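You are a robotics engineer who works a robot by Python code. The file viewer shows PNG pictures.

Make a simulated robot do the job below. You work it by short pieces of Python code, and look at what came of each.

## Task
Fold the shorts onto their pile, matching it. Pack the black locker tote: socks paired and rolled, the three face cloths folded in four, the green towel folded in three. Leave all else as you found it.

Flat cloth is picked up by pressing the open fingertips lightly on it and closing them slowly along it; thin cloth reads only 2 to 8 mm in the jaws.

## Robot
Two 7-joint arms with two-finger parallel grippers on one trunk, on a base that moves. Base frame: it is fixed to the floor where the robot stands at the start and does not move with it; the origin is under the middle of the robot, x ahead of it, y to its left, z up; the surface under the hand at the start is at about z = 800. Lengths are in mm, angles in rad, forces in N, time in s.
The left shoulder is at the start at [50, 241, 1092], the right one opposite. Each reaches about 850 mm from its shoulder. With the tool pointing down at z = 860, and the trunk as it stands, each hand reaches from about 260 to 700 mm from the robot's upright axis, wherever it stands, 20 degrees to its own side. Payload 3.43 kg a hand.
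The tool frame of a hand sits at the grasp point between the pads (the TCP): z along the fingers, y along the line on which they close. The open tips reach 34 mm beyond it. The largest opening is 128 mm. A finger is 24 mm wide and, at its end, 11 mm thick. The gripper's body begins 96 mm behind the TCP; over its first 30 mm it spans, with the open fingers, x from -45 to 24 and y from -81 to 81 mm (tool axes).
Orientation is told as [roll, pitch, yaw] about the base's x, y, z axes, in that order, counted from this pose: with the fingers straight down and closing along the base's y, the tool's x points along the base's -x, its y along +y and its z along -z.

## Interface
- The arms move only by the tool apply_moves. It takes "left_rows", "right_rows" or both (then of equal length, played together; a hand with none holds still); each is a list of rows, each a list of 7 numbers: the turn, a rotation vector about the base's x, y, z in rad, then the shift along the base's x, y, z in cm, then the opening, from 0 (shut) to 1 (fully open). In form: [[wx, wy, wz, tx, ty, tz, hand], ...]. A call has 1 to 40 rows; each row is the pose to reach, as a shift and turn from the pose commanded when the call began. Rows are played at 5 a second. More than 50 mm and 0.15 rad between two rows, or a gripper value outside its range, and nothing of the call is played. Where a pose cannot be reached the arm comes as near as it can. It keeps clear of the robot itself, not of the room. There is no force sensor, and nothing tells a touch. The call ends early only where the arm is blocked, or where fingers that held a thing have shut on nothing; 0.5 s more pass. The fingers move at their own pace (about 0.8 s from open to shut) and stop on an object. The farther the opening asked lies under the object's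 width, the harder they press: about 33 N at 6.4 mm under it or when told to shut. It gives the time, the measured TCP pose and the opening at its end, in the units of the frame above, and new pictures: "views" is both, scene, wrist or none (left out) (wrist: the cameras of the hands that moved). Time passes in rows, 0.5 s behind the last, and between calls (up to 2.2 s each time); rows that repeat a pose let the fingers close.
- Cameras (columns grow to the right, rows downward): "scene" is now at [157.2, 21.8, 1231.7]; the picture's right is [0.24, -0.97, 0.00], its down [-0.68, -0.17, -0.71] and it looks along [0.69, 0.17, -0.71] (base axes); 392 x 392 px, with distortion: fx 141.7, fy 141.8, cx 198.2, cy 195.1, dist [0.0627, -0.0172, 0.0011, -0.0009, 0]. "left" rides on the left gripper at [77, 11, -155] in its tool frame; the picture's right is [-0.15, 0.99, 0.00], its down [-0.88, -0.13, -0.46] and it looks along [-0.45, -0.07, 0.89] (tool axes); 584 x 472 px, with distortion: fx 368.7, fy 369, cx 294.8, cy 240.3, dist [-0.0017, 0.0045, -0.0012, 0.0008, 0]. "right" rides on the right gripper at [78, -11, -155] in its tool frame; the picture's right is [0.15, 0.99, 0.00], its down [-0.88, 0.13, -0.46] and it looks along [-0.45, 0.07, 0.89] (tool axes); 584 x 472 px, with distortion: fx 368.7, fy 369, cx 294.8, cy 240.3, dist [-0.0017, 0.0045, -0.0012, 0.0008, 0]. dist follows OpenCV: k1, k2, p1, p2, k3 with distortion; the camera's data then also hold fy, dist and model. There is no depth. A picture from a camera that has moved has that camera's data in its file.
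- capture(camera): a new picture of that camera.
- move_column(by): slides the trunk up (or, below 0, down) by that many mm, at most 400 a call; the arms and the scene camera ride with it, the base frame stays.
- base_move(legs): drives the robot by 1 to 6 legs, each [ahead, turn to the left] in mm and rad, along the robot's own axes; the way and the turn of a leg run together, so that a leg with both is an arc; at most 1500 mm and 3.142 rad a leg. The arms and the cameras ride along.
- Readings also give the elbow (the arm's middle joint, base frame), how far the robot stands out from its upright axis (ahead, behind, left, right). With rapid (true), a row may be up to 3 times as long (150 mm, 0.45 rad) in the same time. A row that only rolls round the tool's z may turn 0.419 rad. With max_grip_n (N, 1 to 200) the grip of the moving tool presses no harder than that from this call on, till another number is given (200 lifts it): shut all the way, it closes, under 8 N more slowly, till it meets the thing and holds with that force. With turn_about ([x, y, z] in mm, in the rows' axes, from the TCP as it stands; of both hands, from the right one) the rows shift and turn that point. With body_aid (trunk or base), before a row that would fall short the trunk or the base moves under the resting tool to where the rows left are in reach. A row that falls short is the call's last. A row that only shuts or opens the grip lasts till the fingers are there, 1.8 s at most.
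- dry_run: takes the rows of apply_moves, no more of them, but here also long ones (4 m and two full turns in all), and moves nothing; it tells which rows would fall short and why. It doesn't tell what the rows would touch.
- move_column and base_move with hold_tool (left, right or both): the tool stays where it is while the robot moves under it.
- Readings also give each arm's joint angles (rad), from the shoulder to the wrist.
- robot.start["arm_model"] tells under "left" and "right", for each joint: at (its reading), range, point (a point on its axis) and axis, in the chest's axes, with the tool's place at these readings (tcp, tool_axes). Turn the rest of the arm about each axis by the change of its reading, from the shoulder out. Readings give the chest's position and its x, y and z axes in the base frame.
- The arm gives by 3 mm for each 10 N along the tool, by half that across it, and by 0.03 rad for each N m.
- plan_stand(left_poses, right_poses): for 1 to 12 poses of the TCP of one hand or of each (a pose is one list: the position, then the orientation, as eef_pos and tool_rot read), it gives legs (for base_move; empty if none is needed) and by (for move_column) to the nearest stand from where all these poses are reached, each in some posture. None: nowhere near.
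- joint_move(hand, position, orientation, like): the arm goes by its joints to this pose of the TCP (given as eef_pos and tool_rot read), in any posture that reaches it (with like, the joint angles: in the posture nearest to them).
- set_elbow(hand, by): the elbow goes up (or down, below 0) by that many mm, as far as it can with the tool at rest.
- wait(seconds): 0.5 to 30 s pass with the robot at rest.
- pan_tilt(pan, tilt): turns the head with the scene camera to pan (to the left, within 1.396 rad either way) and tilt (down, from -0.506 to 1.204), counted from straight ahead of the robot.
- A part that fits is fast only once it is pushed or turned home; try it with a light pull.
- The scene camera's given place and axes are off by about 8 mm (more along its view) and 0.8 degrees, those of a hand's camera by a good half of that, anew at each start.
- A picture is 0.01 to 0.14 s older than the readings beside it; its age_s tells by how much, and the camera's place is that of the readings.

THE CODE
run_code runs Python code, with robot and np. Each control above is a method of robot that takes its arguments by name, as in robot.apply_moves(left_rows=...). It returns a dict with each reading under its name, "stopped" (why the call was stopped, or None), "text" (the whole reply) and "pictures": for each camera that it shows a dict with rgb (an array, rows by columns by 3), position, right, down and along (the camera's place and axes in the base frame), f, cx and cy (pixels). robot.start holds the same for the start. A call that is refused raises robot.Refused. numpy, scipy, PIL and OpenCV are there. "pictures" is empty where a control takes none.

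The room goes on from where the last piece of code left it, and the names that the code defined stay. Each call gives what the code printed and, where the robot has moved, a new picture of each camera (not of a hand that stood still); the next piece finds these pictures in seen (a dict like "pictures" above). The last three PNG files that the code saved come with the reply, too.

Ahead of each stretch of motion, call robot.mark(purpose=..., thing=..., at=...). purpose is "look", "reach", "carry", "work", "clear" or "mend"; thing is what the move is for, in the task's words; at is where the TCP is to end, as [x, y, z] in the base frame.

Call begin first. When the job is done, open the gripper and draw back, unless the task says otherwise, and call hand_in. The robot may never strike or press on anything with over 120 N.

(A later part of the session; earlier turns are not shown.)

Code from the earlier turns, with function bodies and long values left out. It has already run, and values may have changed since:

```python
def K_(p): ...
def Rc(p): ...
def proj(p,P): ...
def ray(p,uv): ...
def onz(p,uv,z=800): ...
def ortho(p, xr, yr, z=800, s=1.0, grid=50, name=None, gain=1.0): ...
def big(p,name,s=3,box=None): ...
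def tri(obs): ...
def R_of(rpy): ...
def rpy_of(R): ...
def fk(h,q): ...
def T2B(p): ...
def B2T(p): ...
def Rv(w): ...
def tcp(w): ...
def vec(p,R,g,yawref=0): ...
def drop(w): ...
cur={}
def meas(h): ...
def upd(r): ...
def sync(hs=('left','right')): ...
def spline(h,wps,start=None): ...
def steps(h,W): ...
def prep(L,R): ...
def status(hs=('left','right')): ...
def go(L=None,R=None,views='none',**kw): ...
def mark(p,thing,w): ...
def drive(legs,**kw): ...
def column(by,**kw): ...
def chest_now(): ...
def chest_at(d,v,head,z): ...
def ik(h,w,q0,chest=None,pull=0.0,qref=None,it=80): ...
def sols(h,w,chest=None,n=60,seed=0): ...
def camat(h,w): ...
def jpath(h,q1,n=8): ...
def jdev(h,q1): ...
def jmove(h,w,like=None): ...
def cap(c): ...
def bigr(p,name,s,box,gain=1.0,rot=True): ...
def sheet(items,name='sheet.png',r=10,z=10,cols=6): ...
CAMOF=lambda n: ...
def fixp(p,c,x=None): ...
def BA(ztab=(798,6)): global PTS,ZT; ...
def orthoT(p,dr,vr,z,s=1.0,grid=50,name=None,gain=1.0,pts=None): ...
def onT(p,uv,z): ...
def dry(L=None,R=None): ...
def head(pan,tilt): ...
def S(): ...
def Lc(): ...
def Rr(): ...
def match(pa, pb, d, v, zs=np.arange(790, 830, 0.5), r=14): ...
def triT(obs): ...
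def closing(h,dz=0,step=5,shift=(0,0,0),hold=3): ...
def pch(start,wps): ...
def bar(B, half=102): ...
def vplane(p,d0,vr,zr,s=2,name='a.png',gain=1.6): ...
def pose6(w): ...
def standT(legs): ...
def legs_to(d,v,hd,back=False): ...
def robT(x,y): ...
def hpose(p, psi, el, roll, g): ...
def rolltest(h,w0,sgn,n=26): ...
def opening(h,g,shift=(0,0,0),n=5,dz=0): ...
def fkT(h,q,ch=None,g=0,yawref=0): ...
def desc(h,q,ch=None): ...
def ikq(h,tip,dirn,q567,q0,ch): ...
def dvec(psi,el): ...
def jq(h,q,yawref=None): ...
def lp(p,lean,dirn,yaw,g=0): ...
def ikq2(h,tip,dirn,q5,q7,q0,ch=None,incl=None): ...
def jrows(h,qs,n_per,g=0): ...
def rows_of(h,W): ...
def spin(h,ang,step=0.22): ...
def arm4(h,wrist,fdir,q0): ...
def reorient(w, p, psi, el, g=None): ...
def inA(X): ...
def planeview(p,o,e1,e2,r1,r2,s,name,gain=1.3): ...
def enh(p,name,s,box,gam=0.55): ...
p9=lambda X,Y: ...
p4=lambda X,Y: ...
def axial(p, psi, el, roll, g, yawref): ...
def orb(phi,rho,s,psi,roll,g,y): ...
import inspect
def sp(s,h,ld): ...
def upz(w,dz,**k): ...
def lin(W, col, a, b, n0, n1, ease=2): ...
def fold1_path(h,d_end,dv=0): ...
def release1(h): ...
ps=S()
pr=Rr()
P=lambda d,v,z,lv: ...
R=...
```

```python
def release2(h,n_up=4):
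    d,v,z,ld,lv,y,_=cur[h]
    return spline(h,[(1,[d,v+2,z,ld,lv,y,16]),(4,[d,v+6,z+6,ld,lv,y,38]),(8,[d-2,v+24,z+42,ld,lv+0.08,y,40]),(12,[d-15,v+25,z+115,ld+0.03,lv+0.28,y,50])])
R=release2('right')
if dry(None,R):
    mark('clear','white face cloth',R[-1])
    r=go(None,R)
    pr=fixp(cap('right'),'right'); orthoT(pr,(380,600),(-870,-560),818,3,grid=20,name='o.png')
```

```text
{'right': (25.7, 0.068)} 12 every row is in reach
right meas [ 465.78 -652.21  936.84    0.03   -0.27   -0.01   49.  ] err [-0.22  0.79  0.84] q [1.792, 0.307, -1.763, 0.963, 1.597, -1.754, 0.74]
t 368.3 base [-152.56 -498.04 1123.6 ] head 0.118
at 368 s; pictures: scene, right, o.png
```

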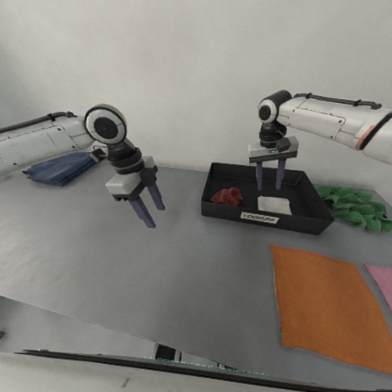

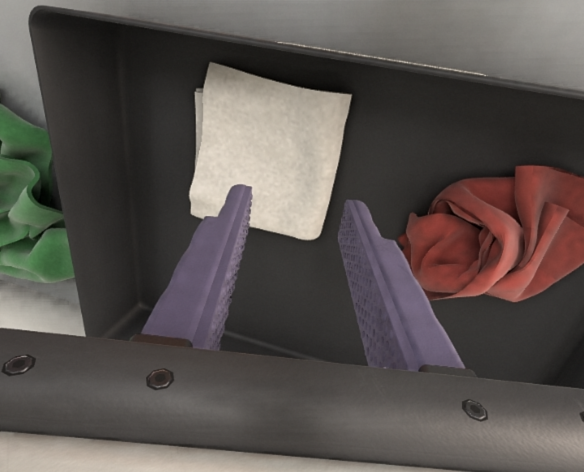

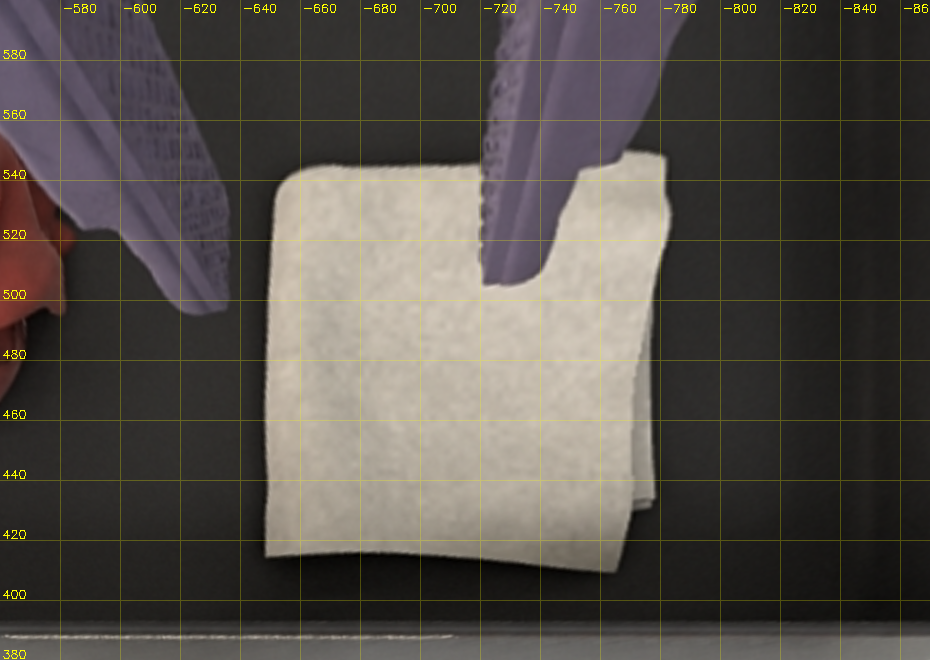

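```python
sync()
hd=standT([])[1]
a=robT(335,215); b=robT(335,10); print(a,b,hd)
L=spline('left',[(16,[a[0],a[1],935,0,0,-1.571+hd,60])])
R=spline('right',[(5,[390,-630,950,0.02,-0.15,0,55]),(16,[b[0],b[1],935,0,0,0,60])]); R=lin(R,5,cur['right'][5],1.571+hd,0,16)
legs=[[-149,0],[0,-1.571-hd],[376,0],[0,1.571-0.05],[153,0]]
print(standT(legs))
if dry(L,R):
    mark('reach','orange face cloth',[184,-888,935,0,0,1.571,60])
    r=go(L,R)
    r=drive(legs)
```

```text
[ 154.8 -245.1] [ 178.93 -448.67] 0.118
(array([-148., -899.]), np.float64(-0.05))
{'left': (9.6, 0.018), 'right': (34.0, 0.125)} 16 every row is in reach
left meas [ 155.14 -245.36  935.1     0.      0.     -1.45   59.8 ] err [ 0.34 -0.26  0.1 ] q [1.73, 1.005, -1.436, 2.26, 1.805, -1.723, -0.293]
right meas [ 179.51 -448.82  934.1    -0.      0.      1.69   58.  ] err [ 0.58 -0.15 -0.9 ] q [1.782, 0.225, -1.511, 1.895, 1.803, -1.6, 0.105]
t 371.9 base [-152.56 -498.04 1123.8 ] head 0.118
left meas [ 197.16 -695.76  935.      0.      0.     -1.61   59.8 ] err [0. 0. 0.] q [1.728, 1.005, -1.435, 2.26, 1.805, -1.723, -0.293]
right meas [ 188.8  -900.29  934.5     0.      0.      1.53   58.  ] err [0. 0. 0.] q [1.784, 0.225, -1.51, 1.899, 1.801, -1.602, 0.11]
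t 384.3 base [-146.47 -896.19 1123.8 ] head -0.042
at 384 s; pictures: scene, right, left
```

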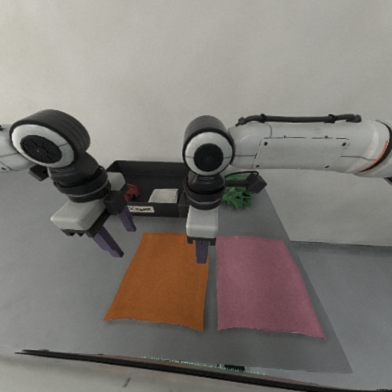

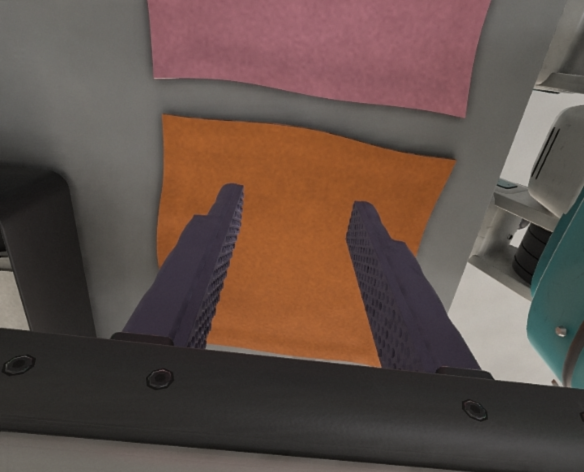

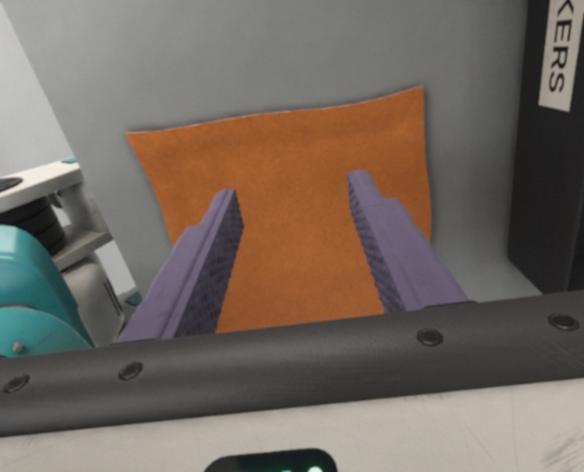

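```python
pl=Lc(); pr=Rr(); ps=S()
for p,uv in [(pl,(126,132)),(pl,(423,85)),(pl,(285,111)),(pr,(163,114)),(pr,(456,160)),(pr,(305,127)),(pr,(155,79)),(pr,(466,118))]: print(onT(p,uv,802.5))
orthoT(ps,(0,420),(-1260,-620),802,1.5,grid=50,name='o.png')
```

```text
[[  59.9  -657.34  802.5 ]]
[[ 309.86 -667.86  802.5 ]]
[[ 196.41 -666.27  802.5 ]]
[[ 298.58 -919.74  802.5 ]]
[[  47.68 -908.33  802.5 ]]
[[ 181.61 -921.98  802.5 ]]
[[ 303.37 -945.63  802.5 ]]
[[  50.34 -943.27  802.5 ]]
at 384 s; pictures: o.png
```

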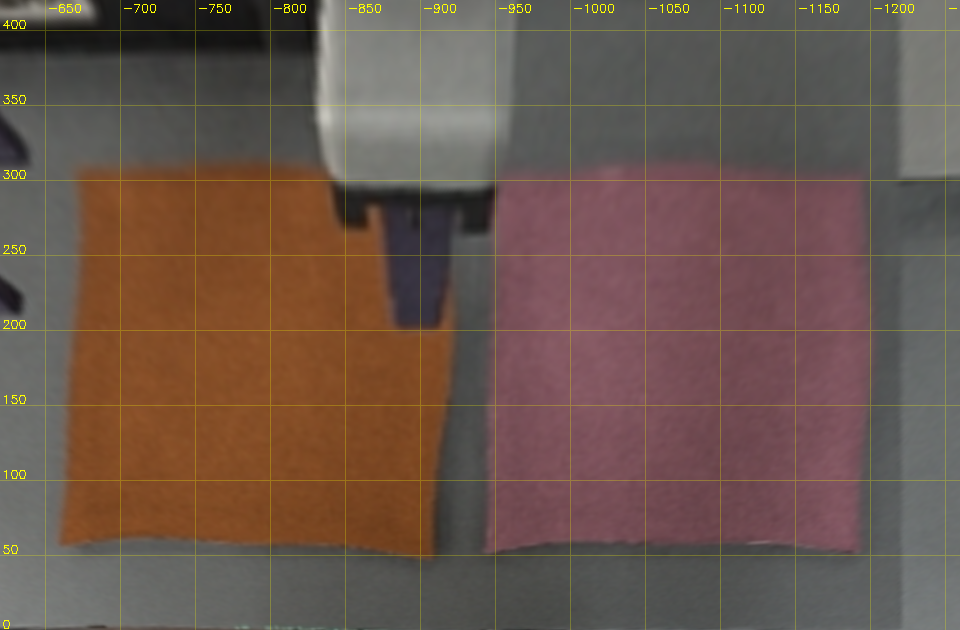

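```python
def descend(h,g,n=10):
    return spline(h,[(n-4,upz(g,24)),(n-2,upz(g,6)),(n,g)])
gl=np.array([179.5,-693,800.8,0,0,-1.571-0.045,60]); gr=np.array([169.5,-894,800.8,0,0,1.571-0.045,60])
L=descend('left',gl); R=descend('right',gr)
if dry(L,R):
    mark('reach','orange face cloth',gr)
    r=go(L,R)
```

```text
{'left': (25.3, 0.001), 'right': (25.3, 0.002)} 10 every row is in reach
left meas [ 179.89 -692.98  803.1     0.01    0.     -1.61   59.8 ] err [0.39 0.02 2.3 ] q [1.417, 1.047, -1.625, 2.347, 1.381, -1.494, -0.262]
right meas [ 170.3  -893.98  803.3     0.      0.      1.52   58.  ] err [0.8  0.02 2.5 ] q [1.564, 0.185, -1.744, 1.958, 1.497, -1.41, 0.215]
t 386.6 base [-146.79 -896.36 1127.4 ] head -0.042
at 387 s; pictures: scene, right, left
```

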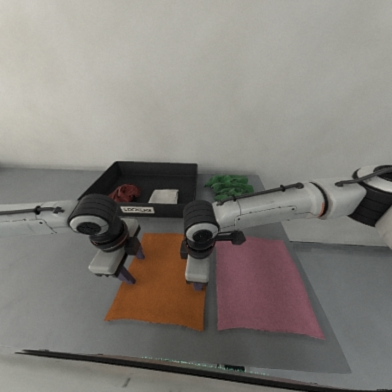

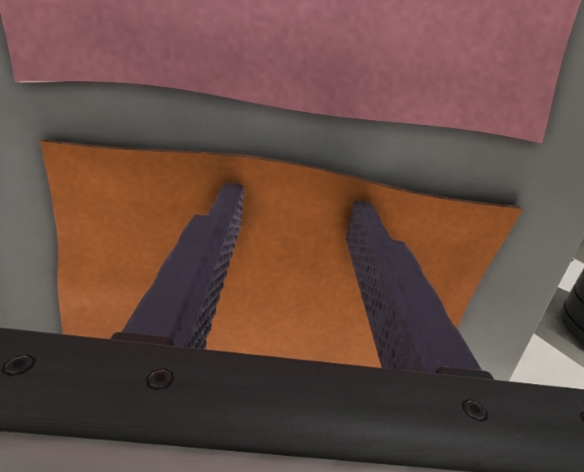

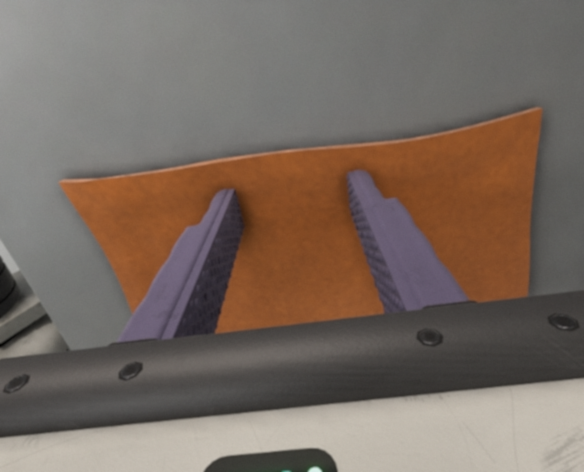

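```python
def fold1(h,d_end,dv,yaw,dz=0):
    A=closing(h,dz=dz,step=6,shift=(-0.5,0,0)); w=A[-1]; v=w[1]+dv; d0=w[0]
    P=lambda d,z,ld:[d,v,z,ld,0,yaw,0]
    B=spline(h,[(4,[d0-12,w[1],850,-0.08,0,w[5],0]),(9,P(d_end-112,924,-0.33)),(11,P(d_end-114,922,-0.38)),(16,P(d_end-58,862,-0.48)),(23,P(d_end,812,-0.55))],start=w)
    return np.vstack([A,B])
L=fold1('left',234,1.0,-1.571); R=fold1('right',234,-1.0,1.571)
if dry(L,R):
    mark('work','orange face cloth',R[-1])
    r=go(L,R)
```

```text
{'left': (21.6, 0.061), 'right': (21.6, 0.061)} 35 every row is in reach
left meas [ 234.27 -692.22  812.03   -0.55    0.     -1.58    5.  ] err [ 0.27 -0.22  0.03] q [1.429, 0.716, -1.616, 1.527, 1.885, -1.785, -0.698]
right meas [ 234.21 -894.66  812.28   -0.55    0.      1.57    6.2 ] err [0.21 0.34 0.28] q [1.429, 0.019, -1.62, 1.068, 1.937, -1.747, -0.536]
t 396.2 base [-146.17 -896.21 1123.2 ] head -0.042
at 396 s; pictures: scene, right, left
```

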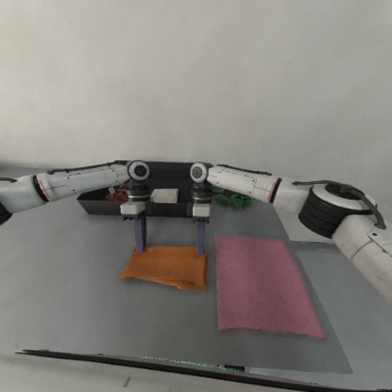

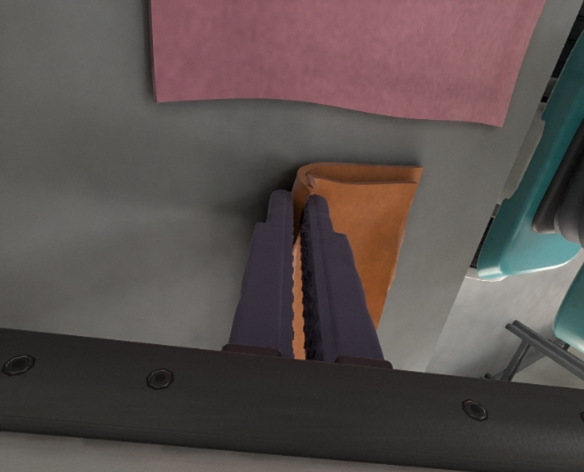

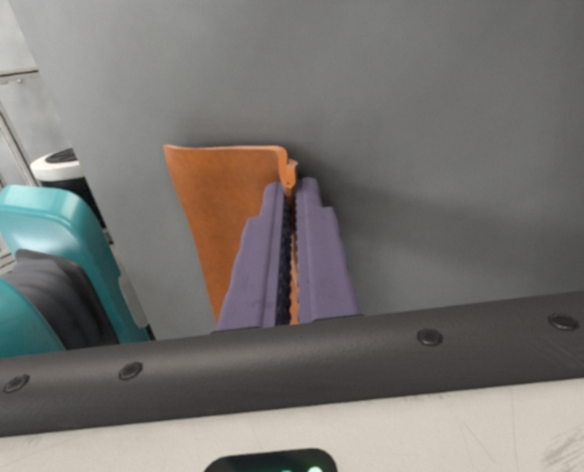

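```python
def release1(h):
    w=cur[h]; d,v,z,ld,lv,y,_=w
    W=spline(h,[(1,[d+3,v,z,ld,0,y,16]),(3,[d+5,v,z+5,ld,0,y,32]),(7,[d+28,v,z+37,ld+0.05,0,y,34])]); return W
La=release1('left'); Ra=release1('right')
Lb=spline('left',[(4,[250,-705,890,-0.33,0,0,45]),(13,[200,-790,880,0,0,0,64])],start=La[-1]); Lb=lin(Lb,5,-1.571,0,0,13,1)
Rb=spline('right',[(4,[255,-955,905,-0.3,0,1.571,50]),(13,[190,-1165,935,0,0,1.571,60])],start=Ra[-1])
L=np.vstack([La,Lb]); R=np.vstack([Ra,Rb])
if dry(L,R):
    mark('clear','orange face cloth',L[-1])
    r=go(L,R)
    pl=fixp(cap('left'),'left'); orthoT(pl,(80,330),(-970,-610),806,2.6,grid=20,name='o.png')
```

```text
{'left': (16.4, 0.142), 'right': (33.7, 0.066)} 20 every row is in reach
left meas [ 200.15 -789.57  879.8    -0.      0.      0.     62.6 ] err [ 0.15  0.43 -0.2 ] q [1.724, 0.672, -1.639, 2.185, 1.686, -1.527, 1.552]
right meas [  190.77 -1164.79   935.3      0.      -0.       1.57    59.2 ] err [0.77 0.21 0.3 ] q [1.738, 1.117, -1.456, 2.215, 1.787, -1.737, -0.492]
t 400.6 base [-146.07 -896.12 1123.4 ] head -0.042
at 401 s; pictures: scene, right, left, o.png
```

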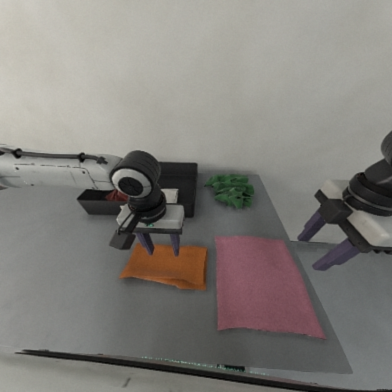

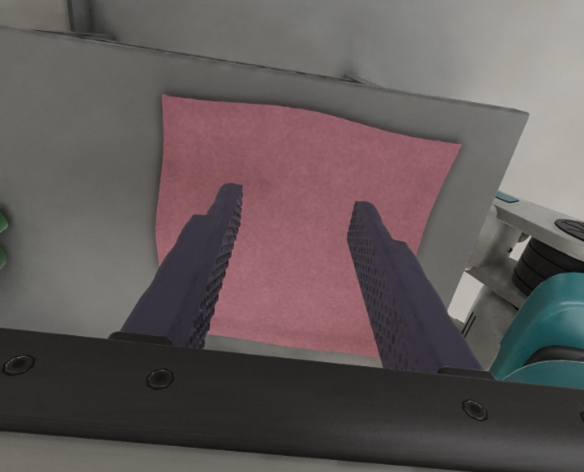

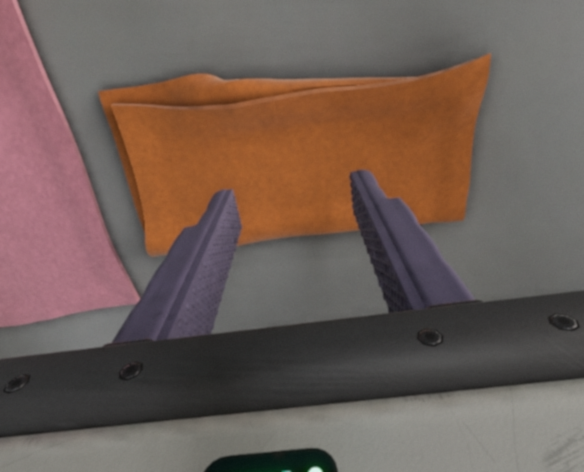

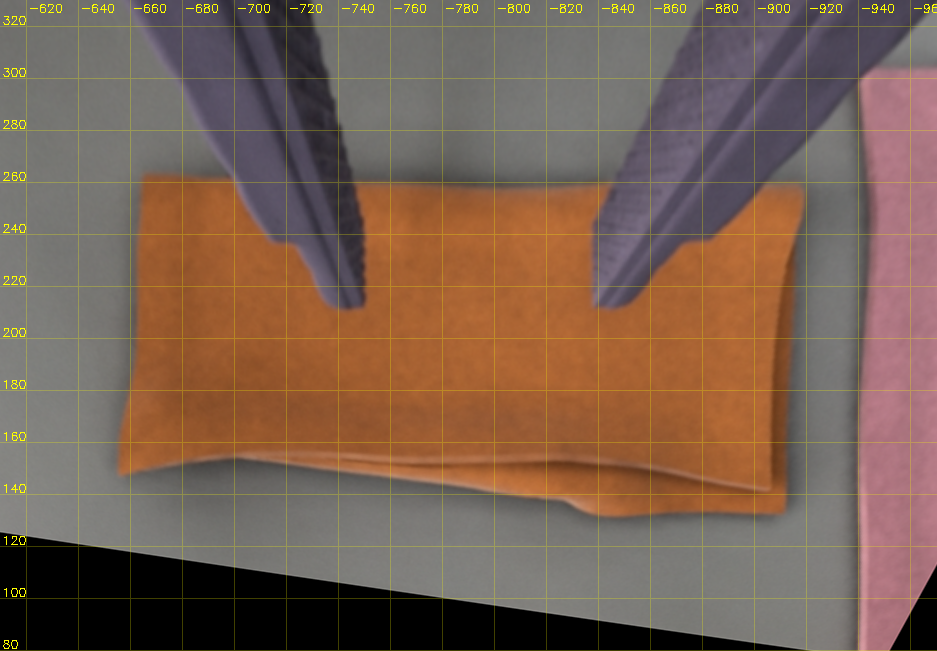

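```python
big(Lc(),'l.png',2.3,(80,30,510,270)); big(S(),'s.png',10,(110,235,215,300))
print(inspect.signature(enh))
```

```text
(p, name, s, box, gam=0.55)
at 401 s; pictures: l.png, s.png
```

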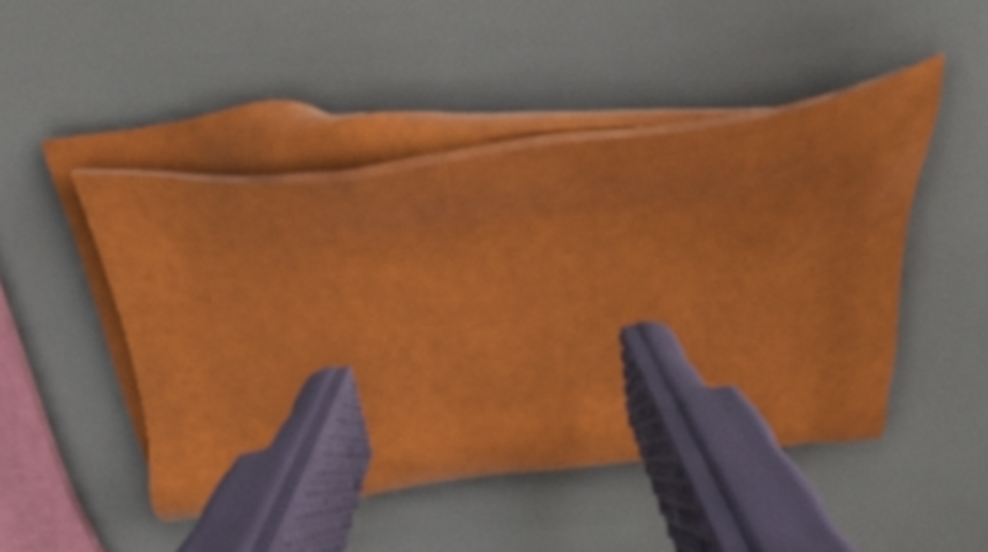

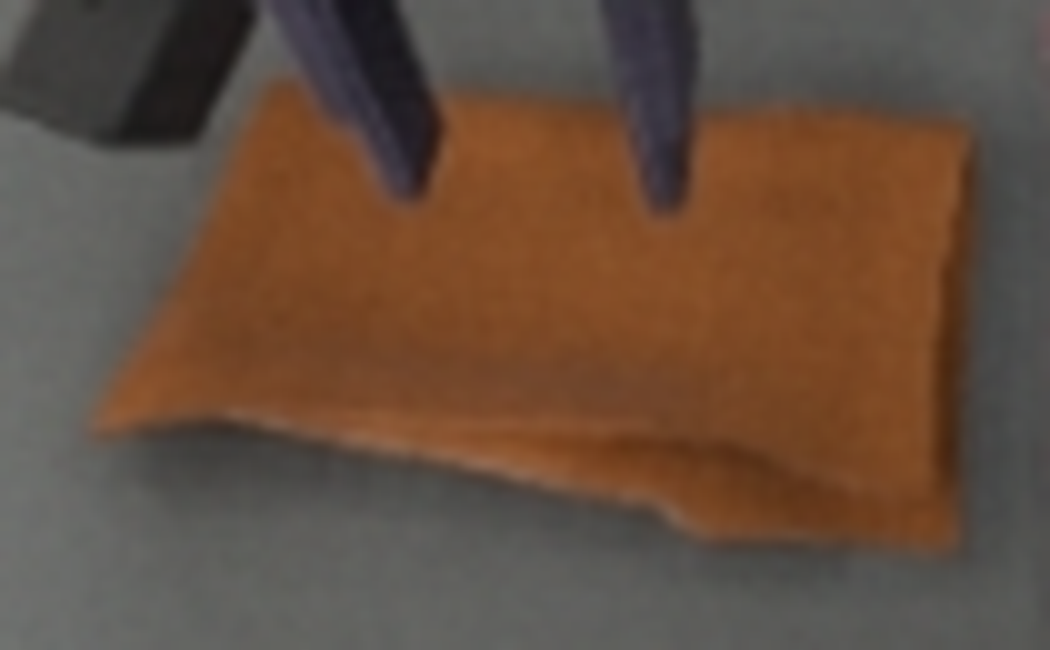

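```python
sync()
g=np.array([202,-791,804.3,0,0,0.0,64])
L=spline('left',[(4,upz(g,22)),(6,upz(g,6)),(8,g)])
mark('reach','orange face cloth',g)
r=go(L,None)
e=meas('left')[2]-g[2]
if 1.2<e<4:
    A=closing('left',dz=0,step=6,shift=(1,0,0)); w=A[-1]
    B=spline('left',[(4,upz(w,40)),(10,[225,-791,955,0,0,0,0])],start=w)
    mark('work','orange face cloth',B[-1])
    r=go(np.vstack([A,B]),None)
    big(fixp(cap('scene'),'scene'),'s.png',8,(100,190,210,300))
```

```text
left meas [ 202.61 -791.06  806.6     0.      0.      0.     62.6 ] err [ 0.61 -0.06  2.3 ] q [1.595, 0.653, -1.765, 2.166, 1.485, -1.414, 1.56]
t 402.5 base [-146.27 -896.2  1123.  ] head -0.042
left meas [ 224.79 -791.57  955.6     0.     -0.     -0.01    9.9 ] err [-0.21 -0.57  0.6 ] q [1.864, 0.651, -1.548, 2.044, 1.868, -1.637, 1.443]
t 409.5 base [-146.07 -896.22 1123.4 ] head -0.042
at 410 s; pictures: scene, left, s.png
```

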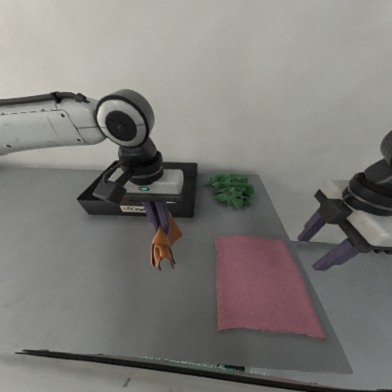

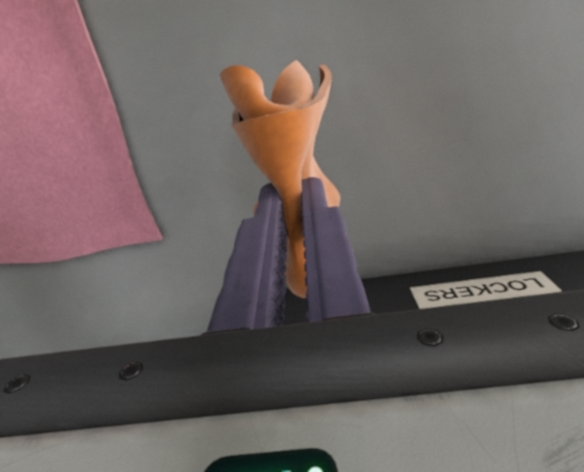

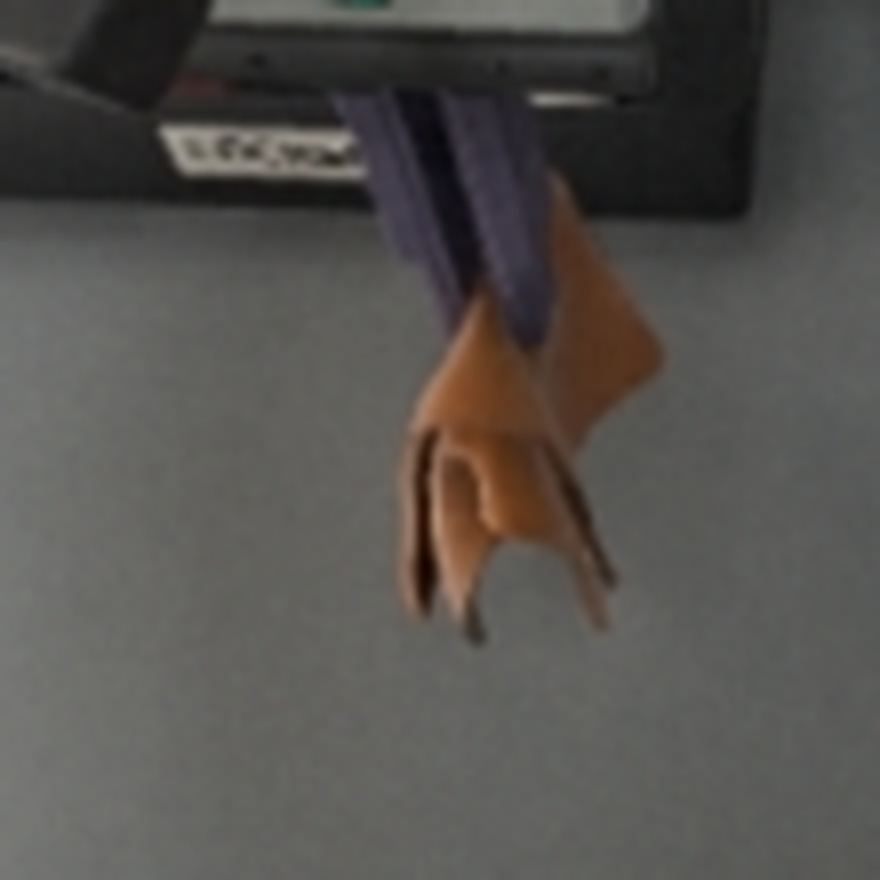

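```python
big(Lc(),'l.png',5,(200,40,370,220))
pr=fixp(cap('right'),'right'); big(pr,'r.png',1.5)
```

```text
at 411 s; pictures: l.png, r.png
```

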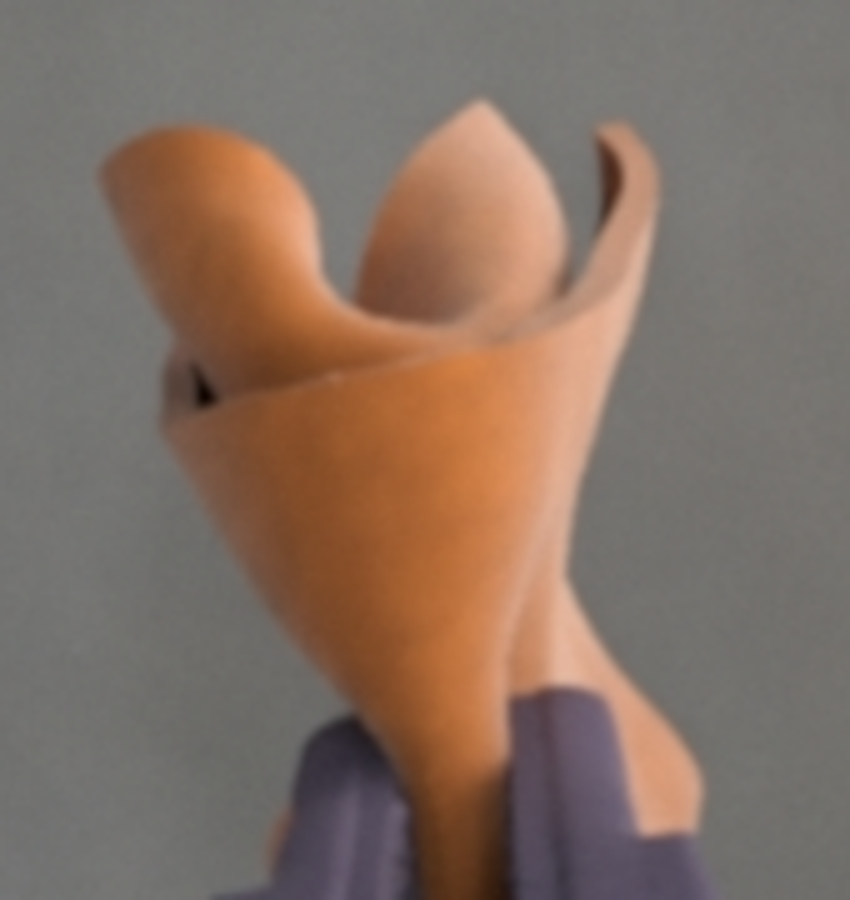

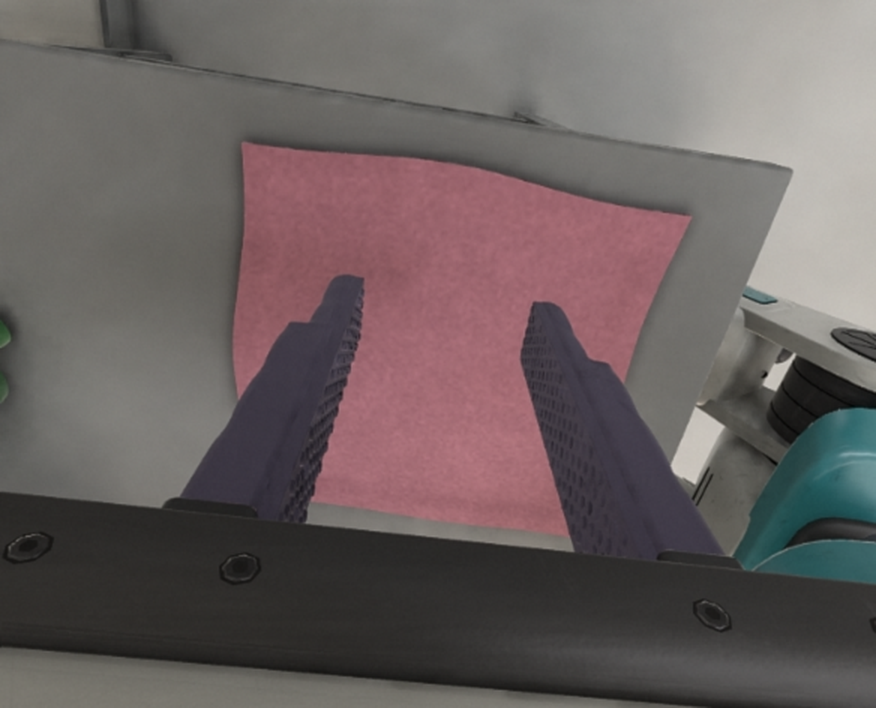

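```python
ps=fixp(cap('scene'),'scene'); pl=fixp(cap('left'),'left')
enh(ps,'s.png',18,(140,232,190,282),0.6)
for nm,a,b in [('inner left tip',(157.8,267.3),(296.6,60)),('inner left tip b',(159.5,270),(296.6,60)),('outer left',(152.5,267),(323,65)),('inner right',(175.5,268.7),(221,73)),('inner sag',(166,257.5),(238,66))]:
    print(nm,triT([(ps,a),(pl,b)]))
```

```text
inner left tip (array([ 159.05, -780.25,  864.9 ]), [array([-0.1,  0.1]), array([-0.4,  0.5])])
inner left tip b (array([ 159.93, -780.62,  843.5 ]), [array([-0.3,  0.2]), array([-0.7,  0.9])])
outer left (array([ 165.11, -761.46,  850.7 ]), [array([ 0.1, -0.1]), array([ 0.2, -0.3])])
inner right (array([ 157.73, -831.2 ,  867.7 ]), [array([ 0.4, -0.4]), array([ 1.1, -1.9])])
inner sag (array([ 156.41, -811.94,  930.4 ]), [array([-0.6,  0.5]), array([-2.,  3.])])
at 411 s; pictures: s.png
```

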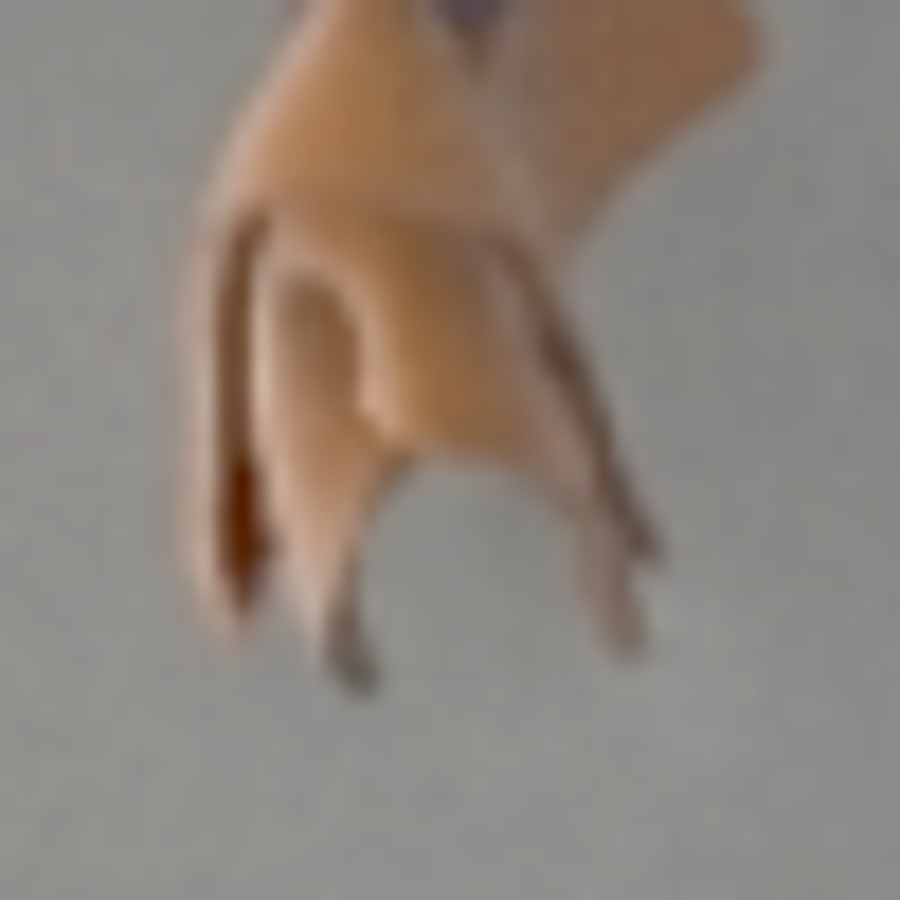

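```python
P=lambda d,v,z,ld,lv:[d,v,z,ld,lv,0,0]
L=spline('left',[(4,P(280,-793,1022,0.05,0)),(10,P(462,-797,1026,0.18,0)),(14,P(484,-800,965,0.1,0)),(16,P(484,-798,936,0.06,0)),(19,P(483,-764,923,0.04,-0.05)),(22,P(482,-728,899,0.02,-0.2)),(25,P(481,-697,866,0,-0.38)),(29,P(480,-670,838,0,-0.55))])
if dry(L,None):
    mark('carry','orange face cloth',L[-1])
    r=go(L,None)
    big(fixp(cap('scene'),'scene'),'s.png',8,(90,140,210,230))
```

```text
{'left': (37.6, 0.064)} 29 every row is in reach
left meas [ 480.17 -670.48  838.18    0.     -0.55   -0.      9.6 ] err [ 0.17 -0.48  0.18] q [1.391, 0.623, -1.367, 0.745, 1.944, -1.454, 0.11]
t 417.2 base [-146.08 -896.32 1126.9 ] head -0.042
at 417 s; pictures: scene, left, s.png
```

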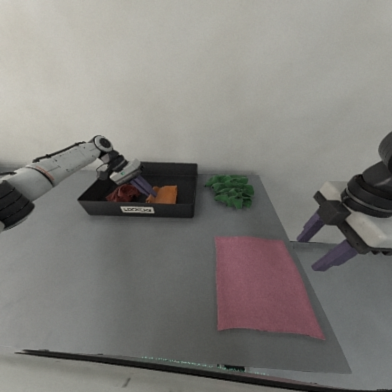

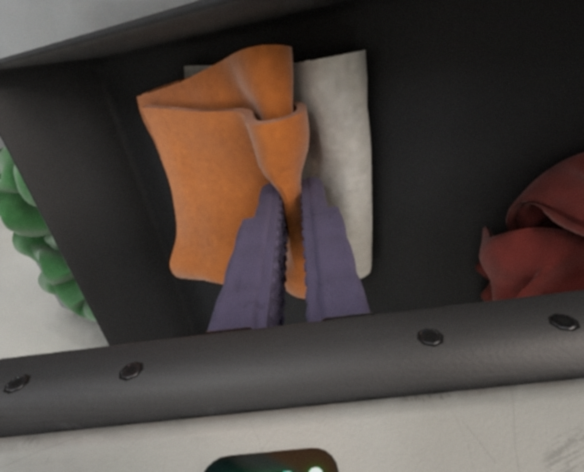

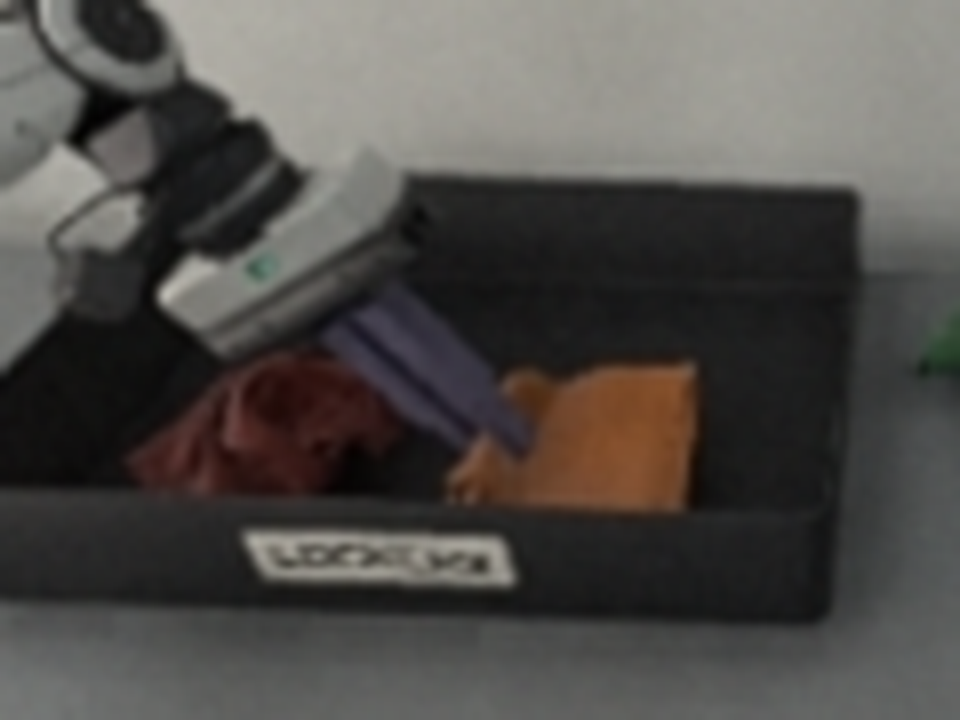

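```python
pl=Lc(); orthoT(pl,(380,600),(-870,-560),820,3,grid=20,name='o.png'); big(pl,'l.png',3.5,(120,30,390,310))
```

```text
at 417 s; pictures: o.png, l.png
```

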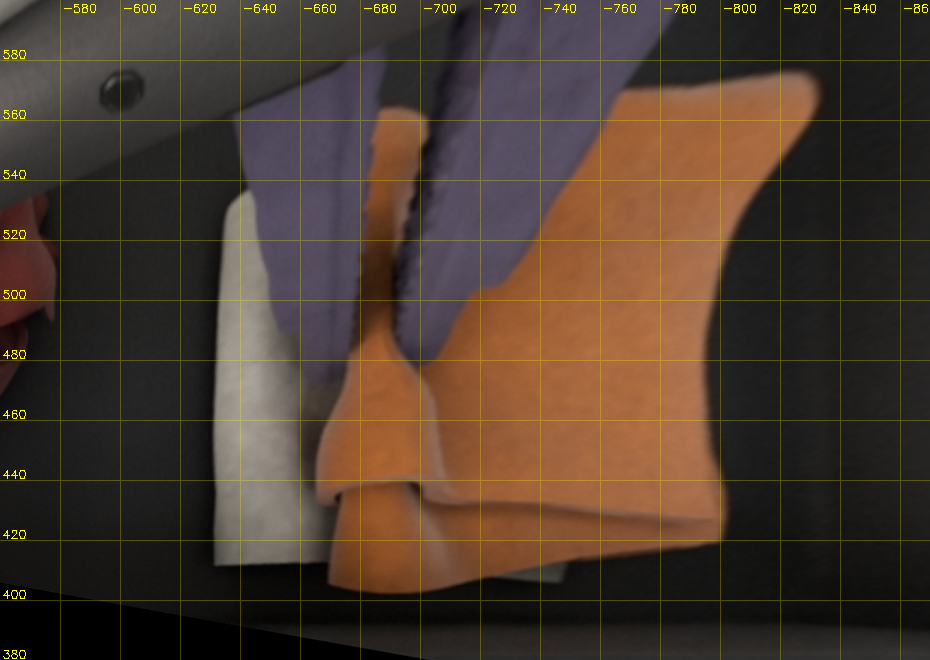

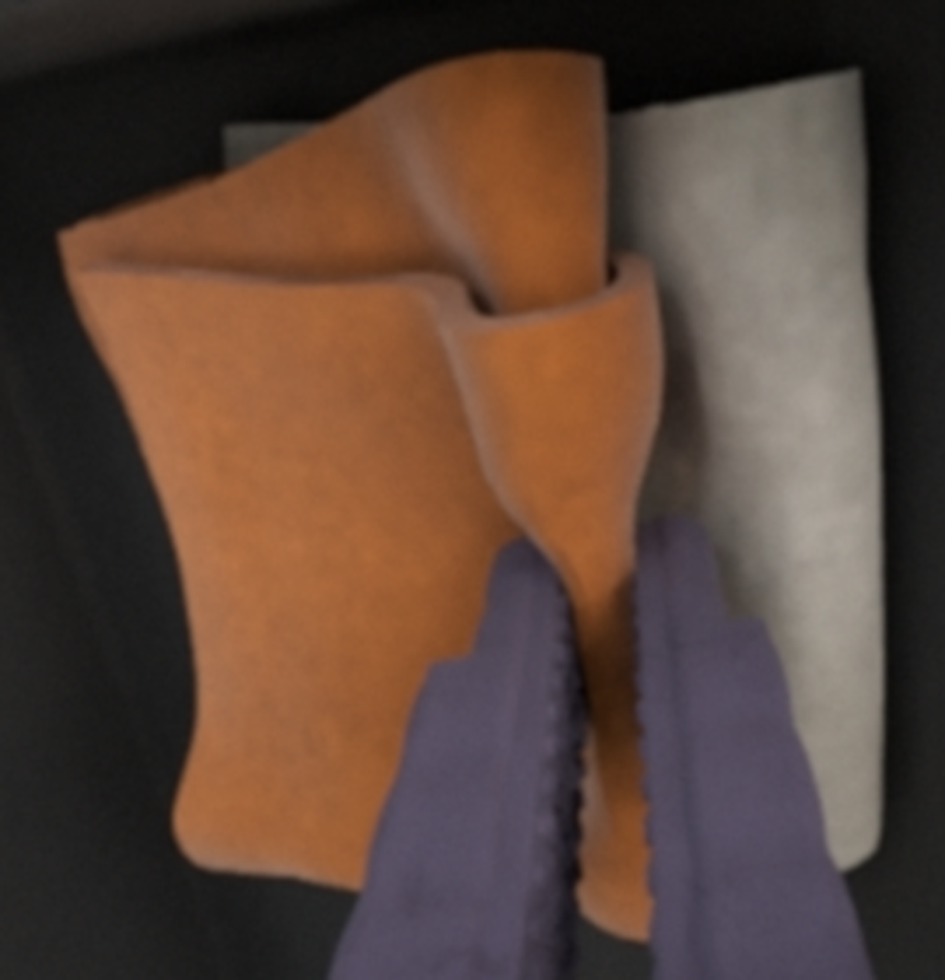

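```python
L=release2('left')
if dry(L,None):
    mark('clear','orange face cloth',L[-1])
    r=go(L,None)
    pl=fixp(cap('left'),'left'); orthoT(pl,(380,600),(-870,-560),836,3,grid=20,name='o.png'); big(fixp(cap('scene'),'scene'),'s.png',8,(90,140,210,230))
```

```text
{'left': (25.7, 0.068)} 12 every row is in reach
left meas [ 465.37 -644.84  953.24    0.03   -0.27   -0.     48.4 ] err [0.37 0.16 0.24] q [1.689, 0.674, -1.473, 0.983, 1.794, -1.639, 0.382]
t 420.1 base [-145.97 -896.23 1124.1 ] head -0.042
at 420 s; pictures: scene, left, o.png, s.png
```

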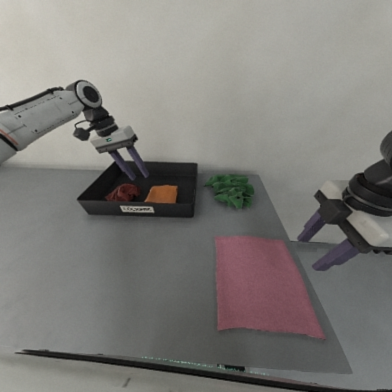

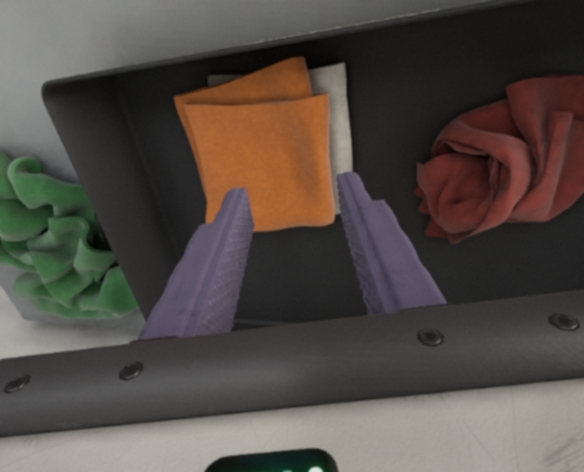

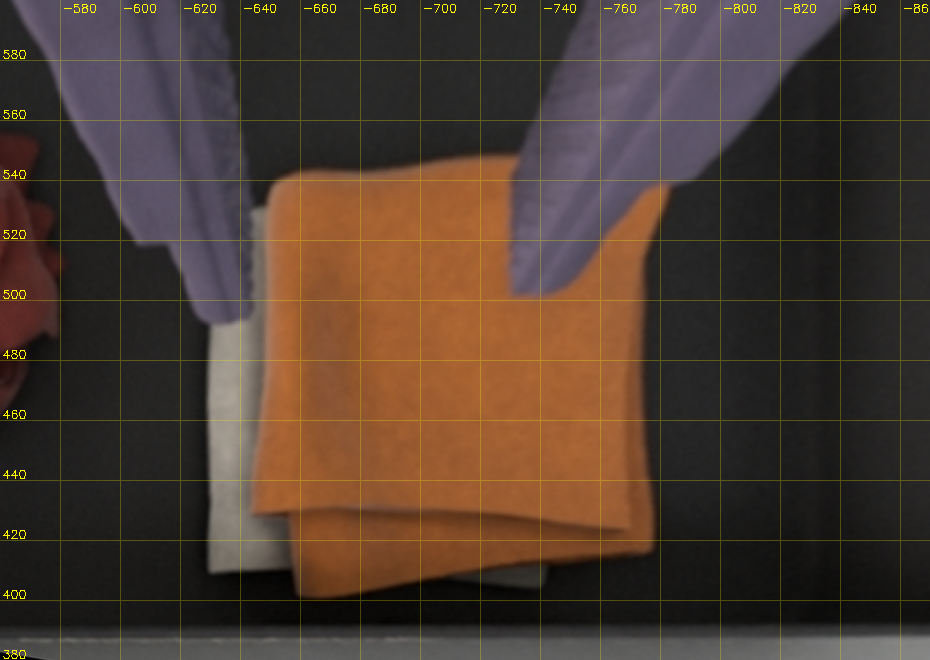

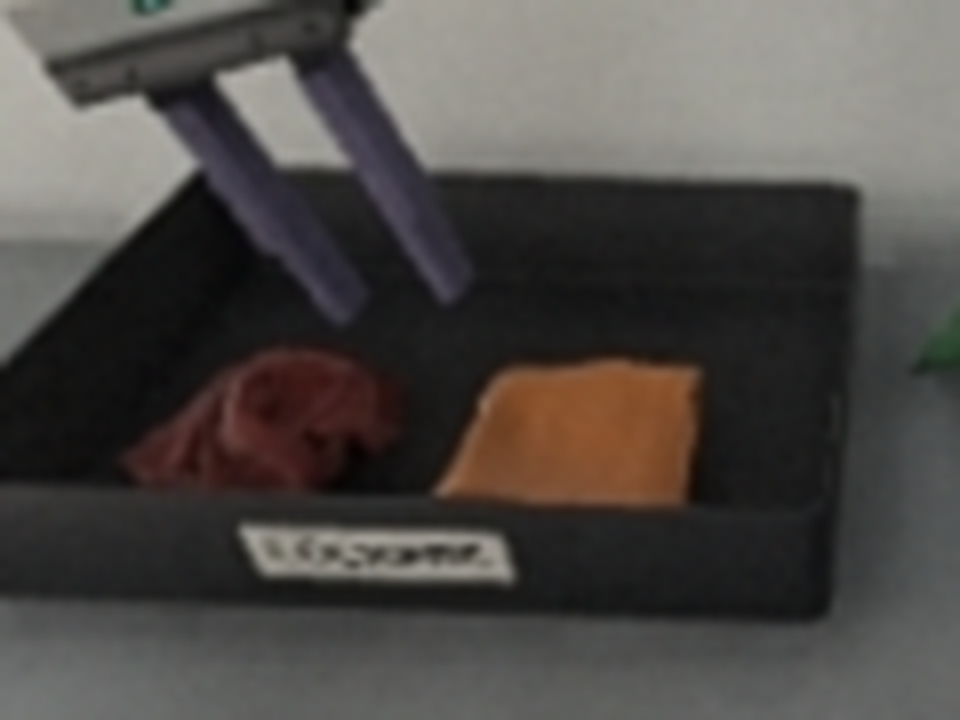

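```python
pr=fixp(cap('right'),'right')
for uv in [(162,94),(461,144),(310,109)]: print(onT(pr,uv,802.5))
orthoT(pr,(20,340),(-1230,-910),802.5,2.5,grid=20,name='o.png')
```

```text
[[  301.95 -1196.09   802.5 ]]
[[   50.26 -1192.74   802.5 ]]
[[  182.51 -1202.09   802.5 ]]
at 420 s; pictures: o.png
```

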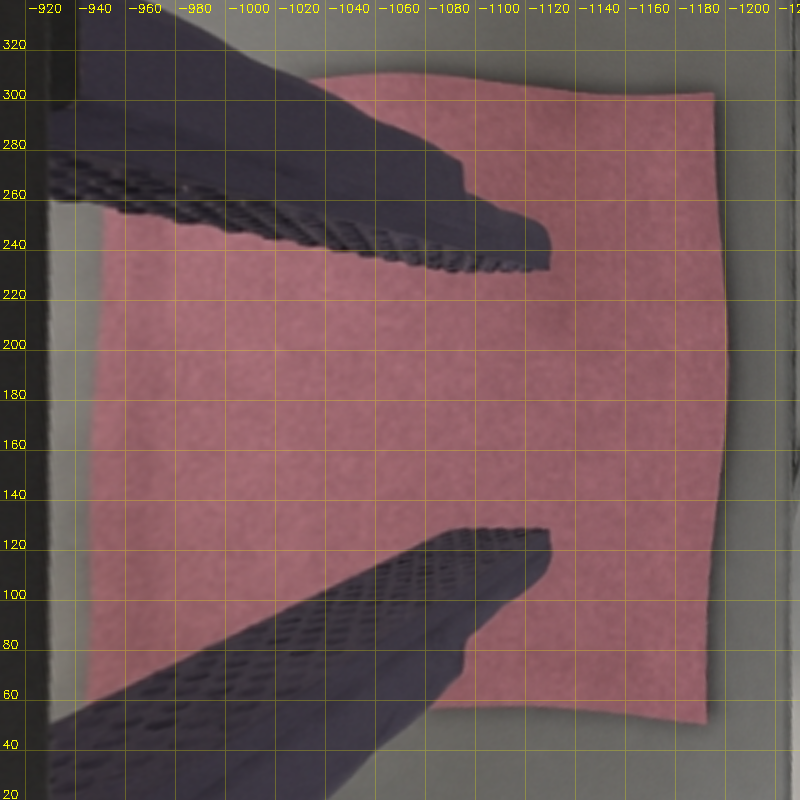

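```python
sync()
gl=np.array([177,-975,800.8,0,0,-1.571,60]); gr=np.array([177,-1174,800.8,0,0,1.571,60])
L=spline('left',[(6,[340,-770,955,0.02,-0.15,0,56]),(12,[195,-955,880,0,0,0,60]),(15,upz(gl,24)),(17,upz(gl,6)),(19,gl)]); L=lin(L,5,cur['left'][5],-1.571,0,14)
R=np.vstack([[cur['right']]*9,descend('right',gr)])
if dry(L,R):
    mark('reach','pink face cloth',gl)
    r=go(L,R)
```

```text
{'left': (50.4, 0.135), 'right': (25.3, 0.001)} 19 every row is in reach
at 420 s; pictures: scene
```

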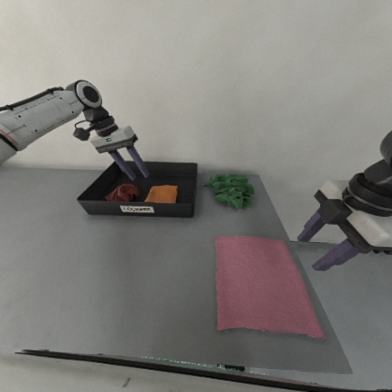

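```python
L=spline('left',[(7,[340,-775,955,0.02,-0.15,0,56]),(14,[195,-955,880,0,0,0,60]),(17,upz(gl,24)),(19,upz(gl,6)),(21,gl)]); L=lin(L,5,cur['left'][5],-1.571,0,16)
R=np.vstack([[cur['right']]*11,descend('right',gr)])
if dry(L,R):
    mark('reach','pink face cloth',gl)
    r=go(L,R)
```

```text
{'left': (41.6, 0.116), 'right': (25.3, 0.001)} 21 every row is in reach
left meas [ 176.89 -975.9   803.2    -0.      0.     -1.57   58.6 ] err [-0.11 -0.9   2.4 ] q [1.531, 0.03, -1.702, 1.772, 1.508, -1.449, 0.215]
right meas [  177.09 -1174.3    803.2     -0.       0.       1.57    59.2 ] err [ 0.09 -0.3   2.4 ] q [1.459, 1.19, -1.649, 2.281, 1.422, -1.457, -0.513]
t 424.7 base [-146.56 -895.98 1125.6 ] head -0.042
at 425 s; pictures: scene, right, left
```

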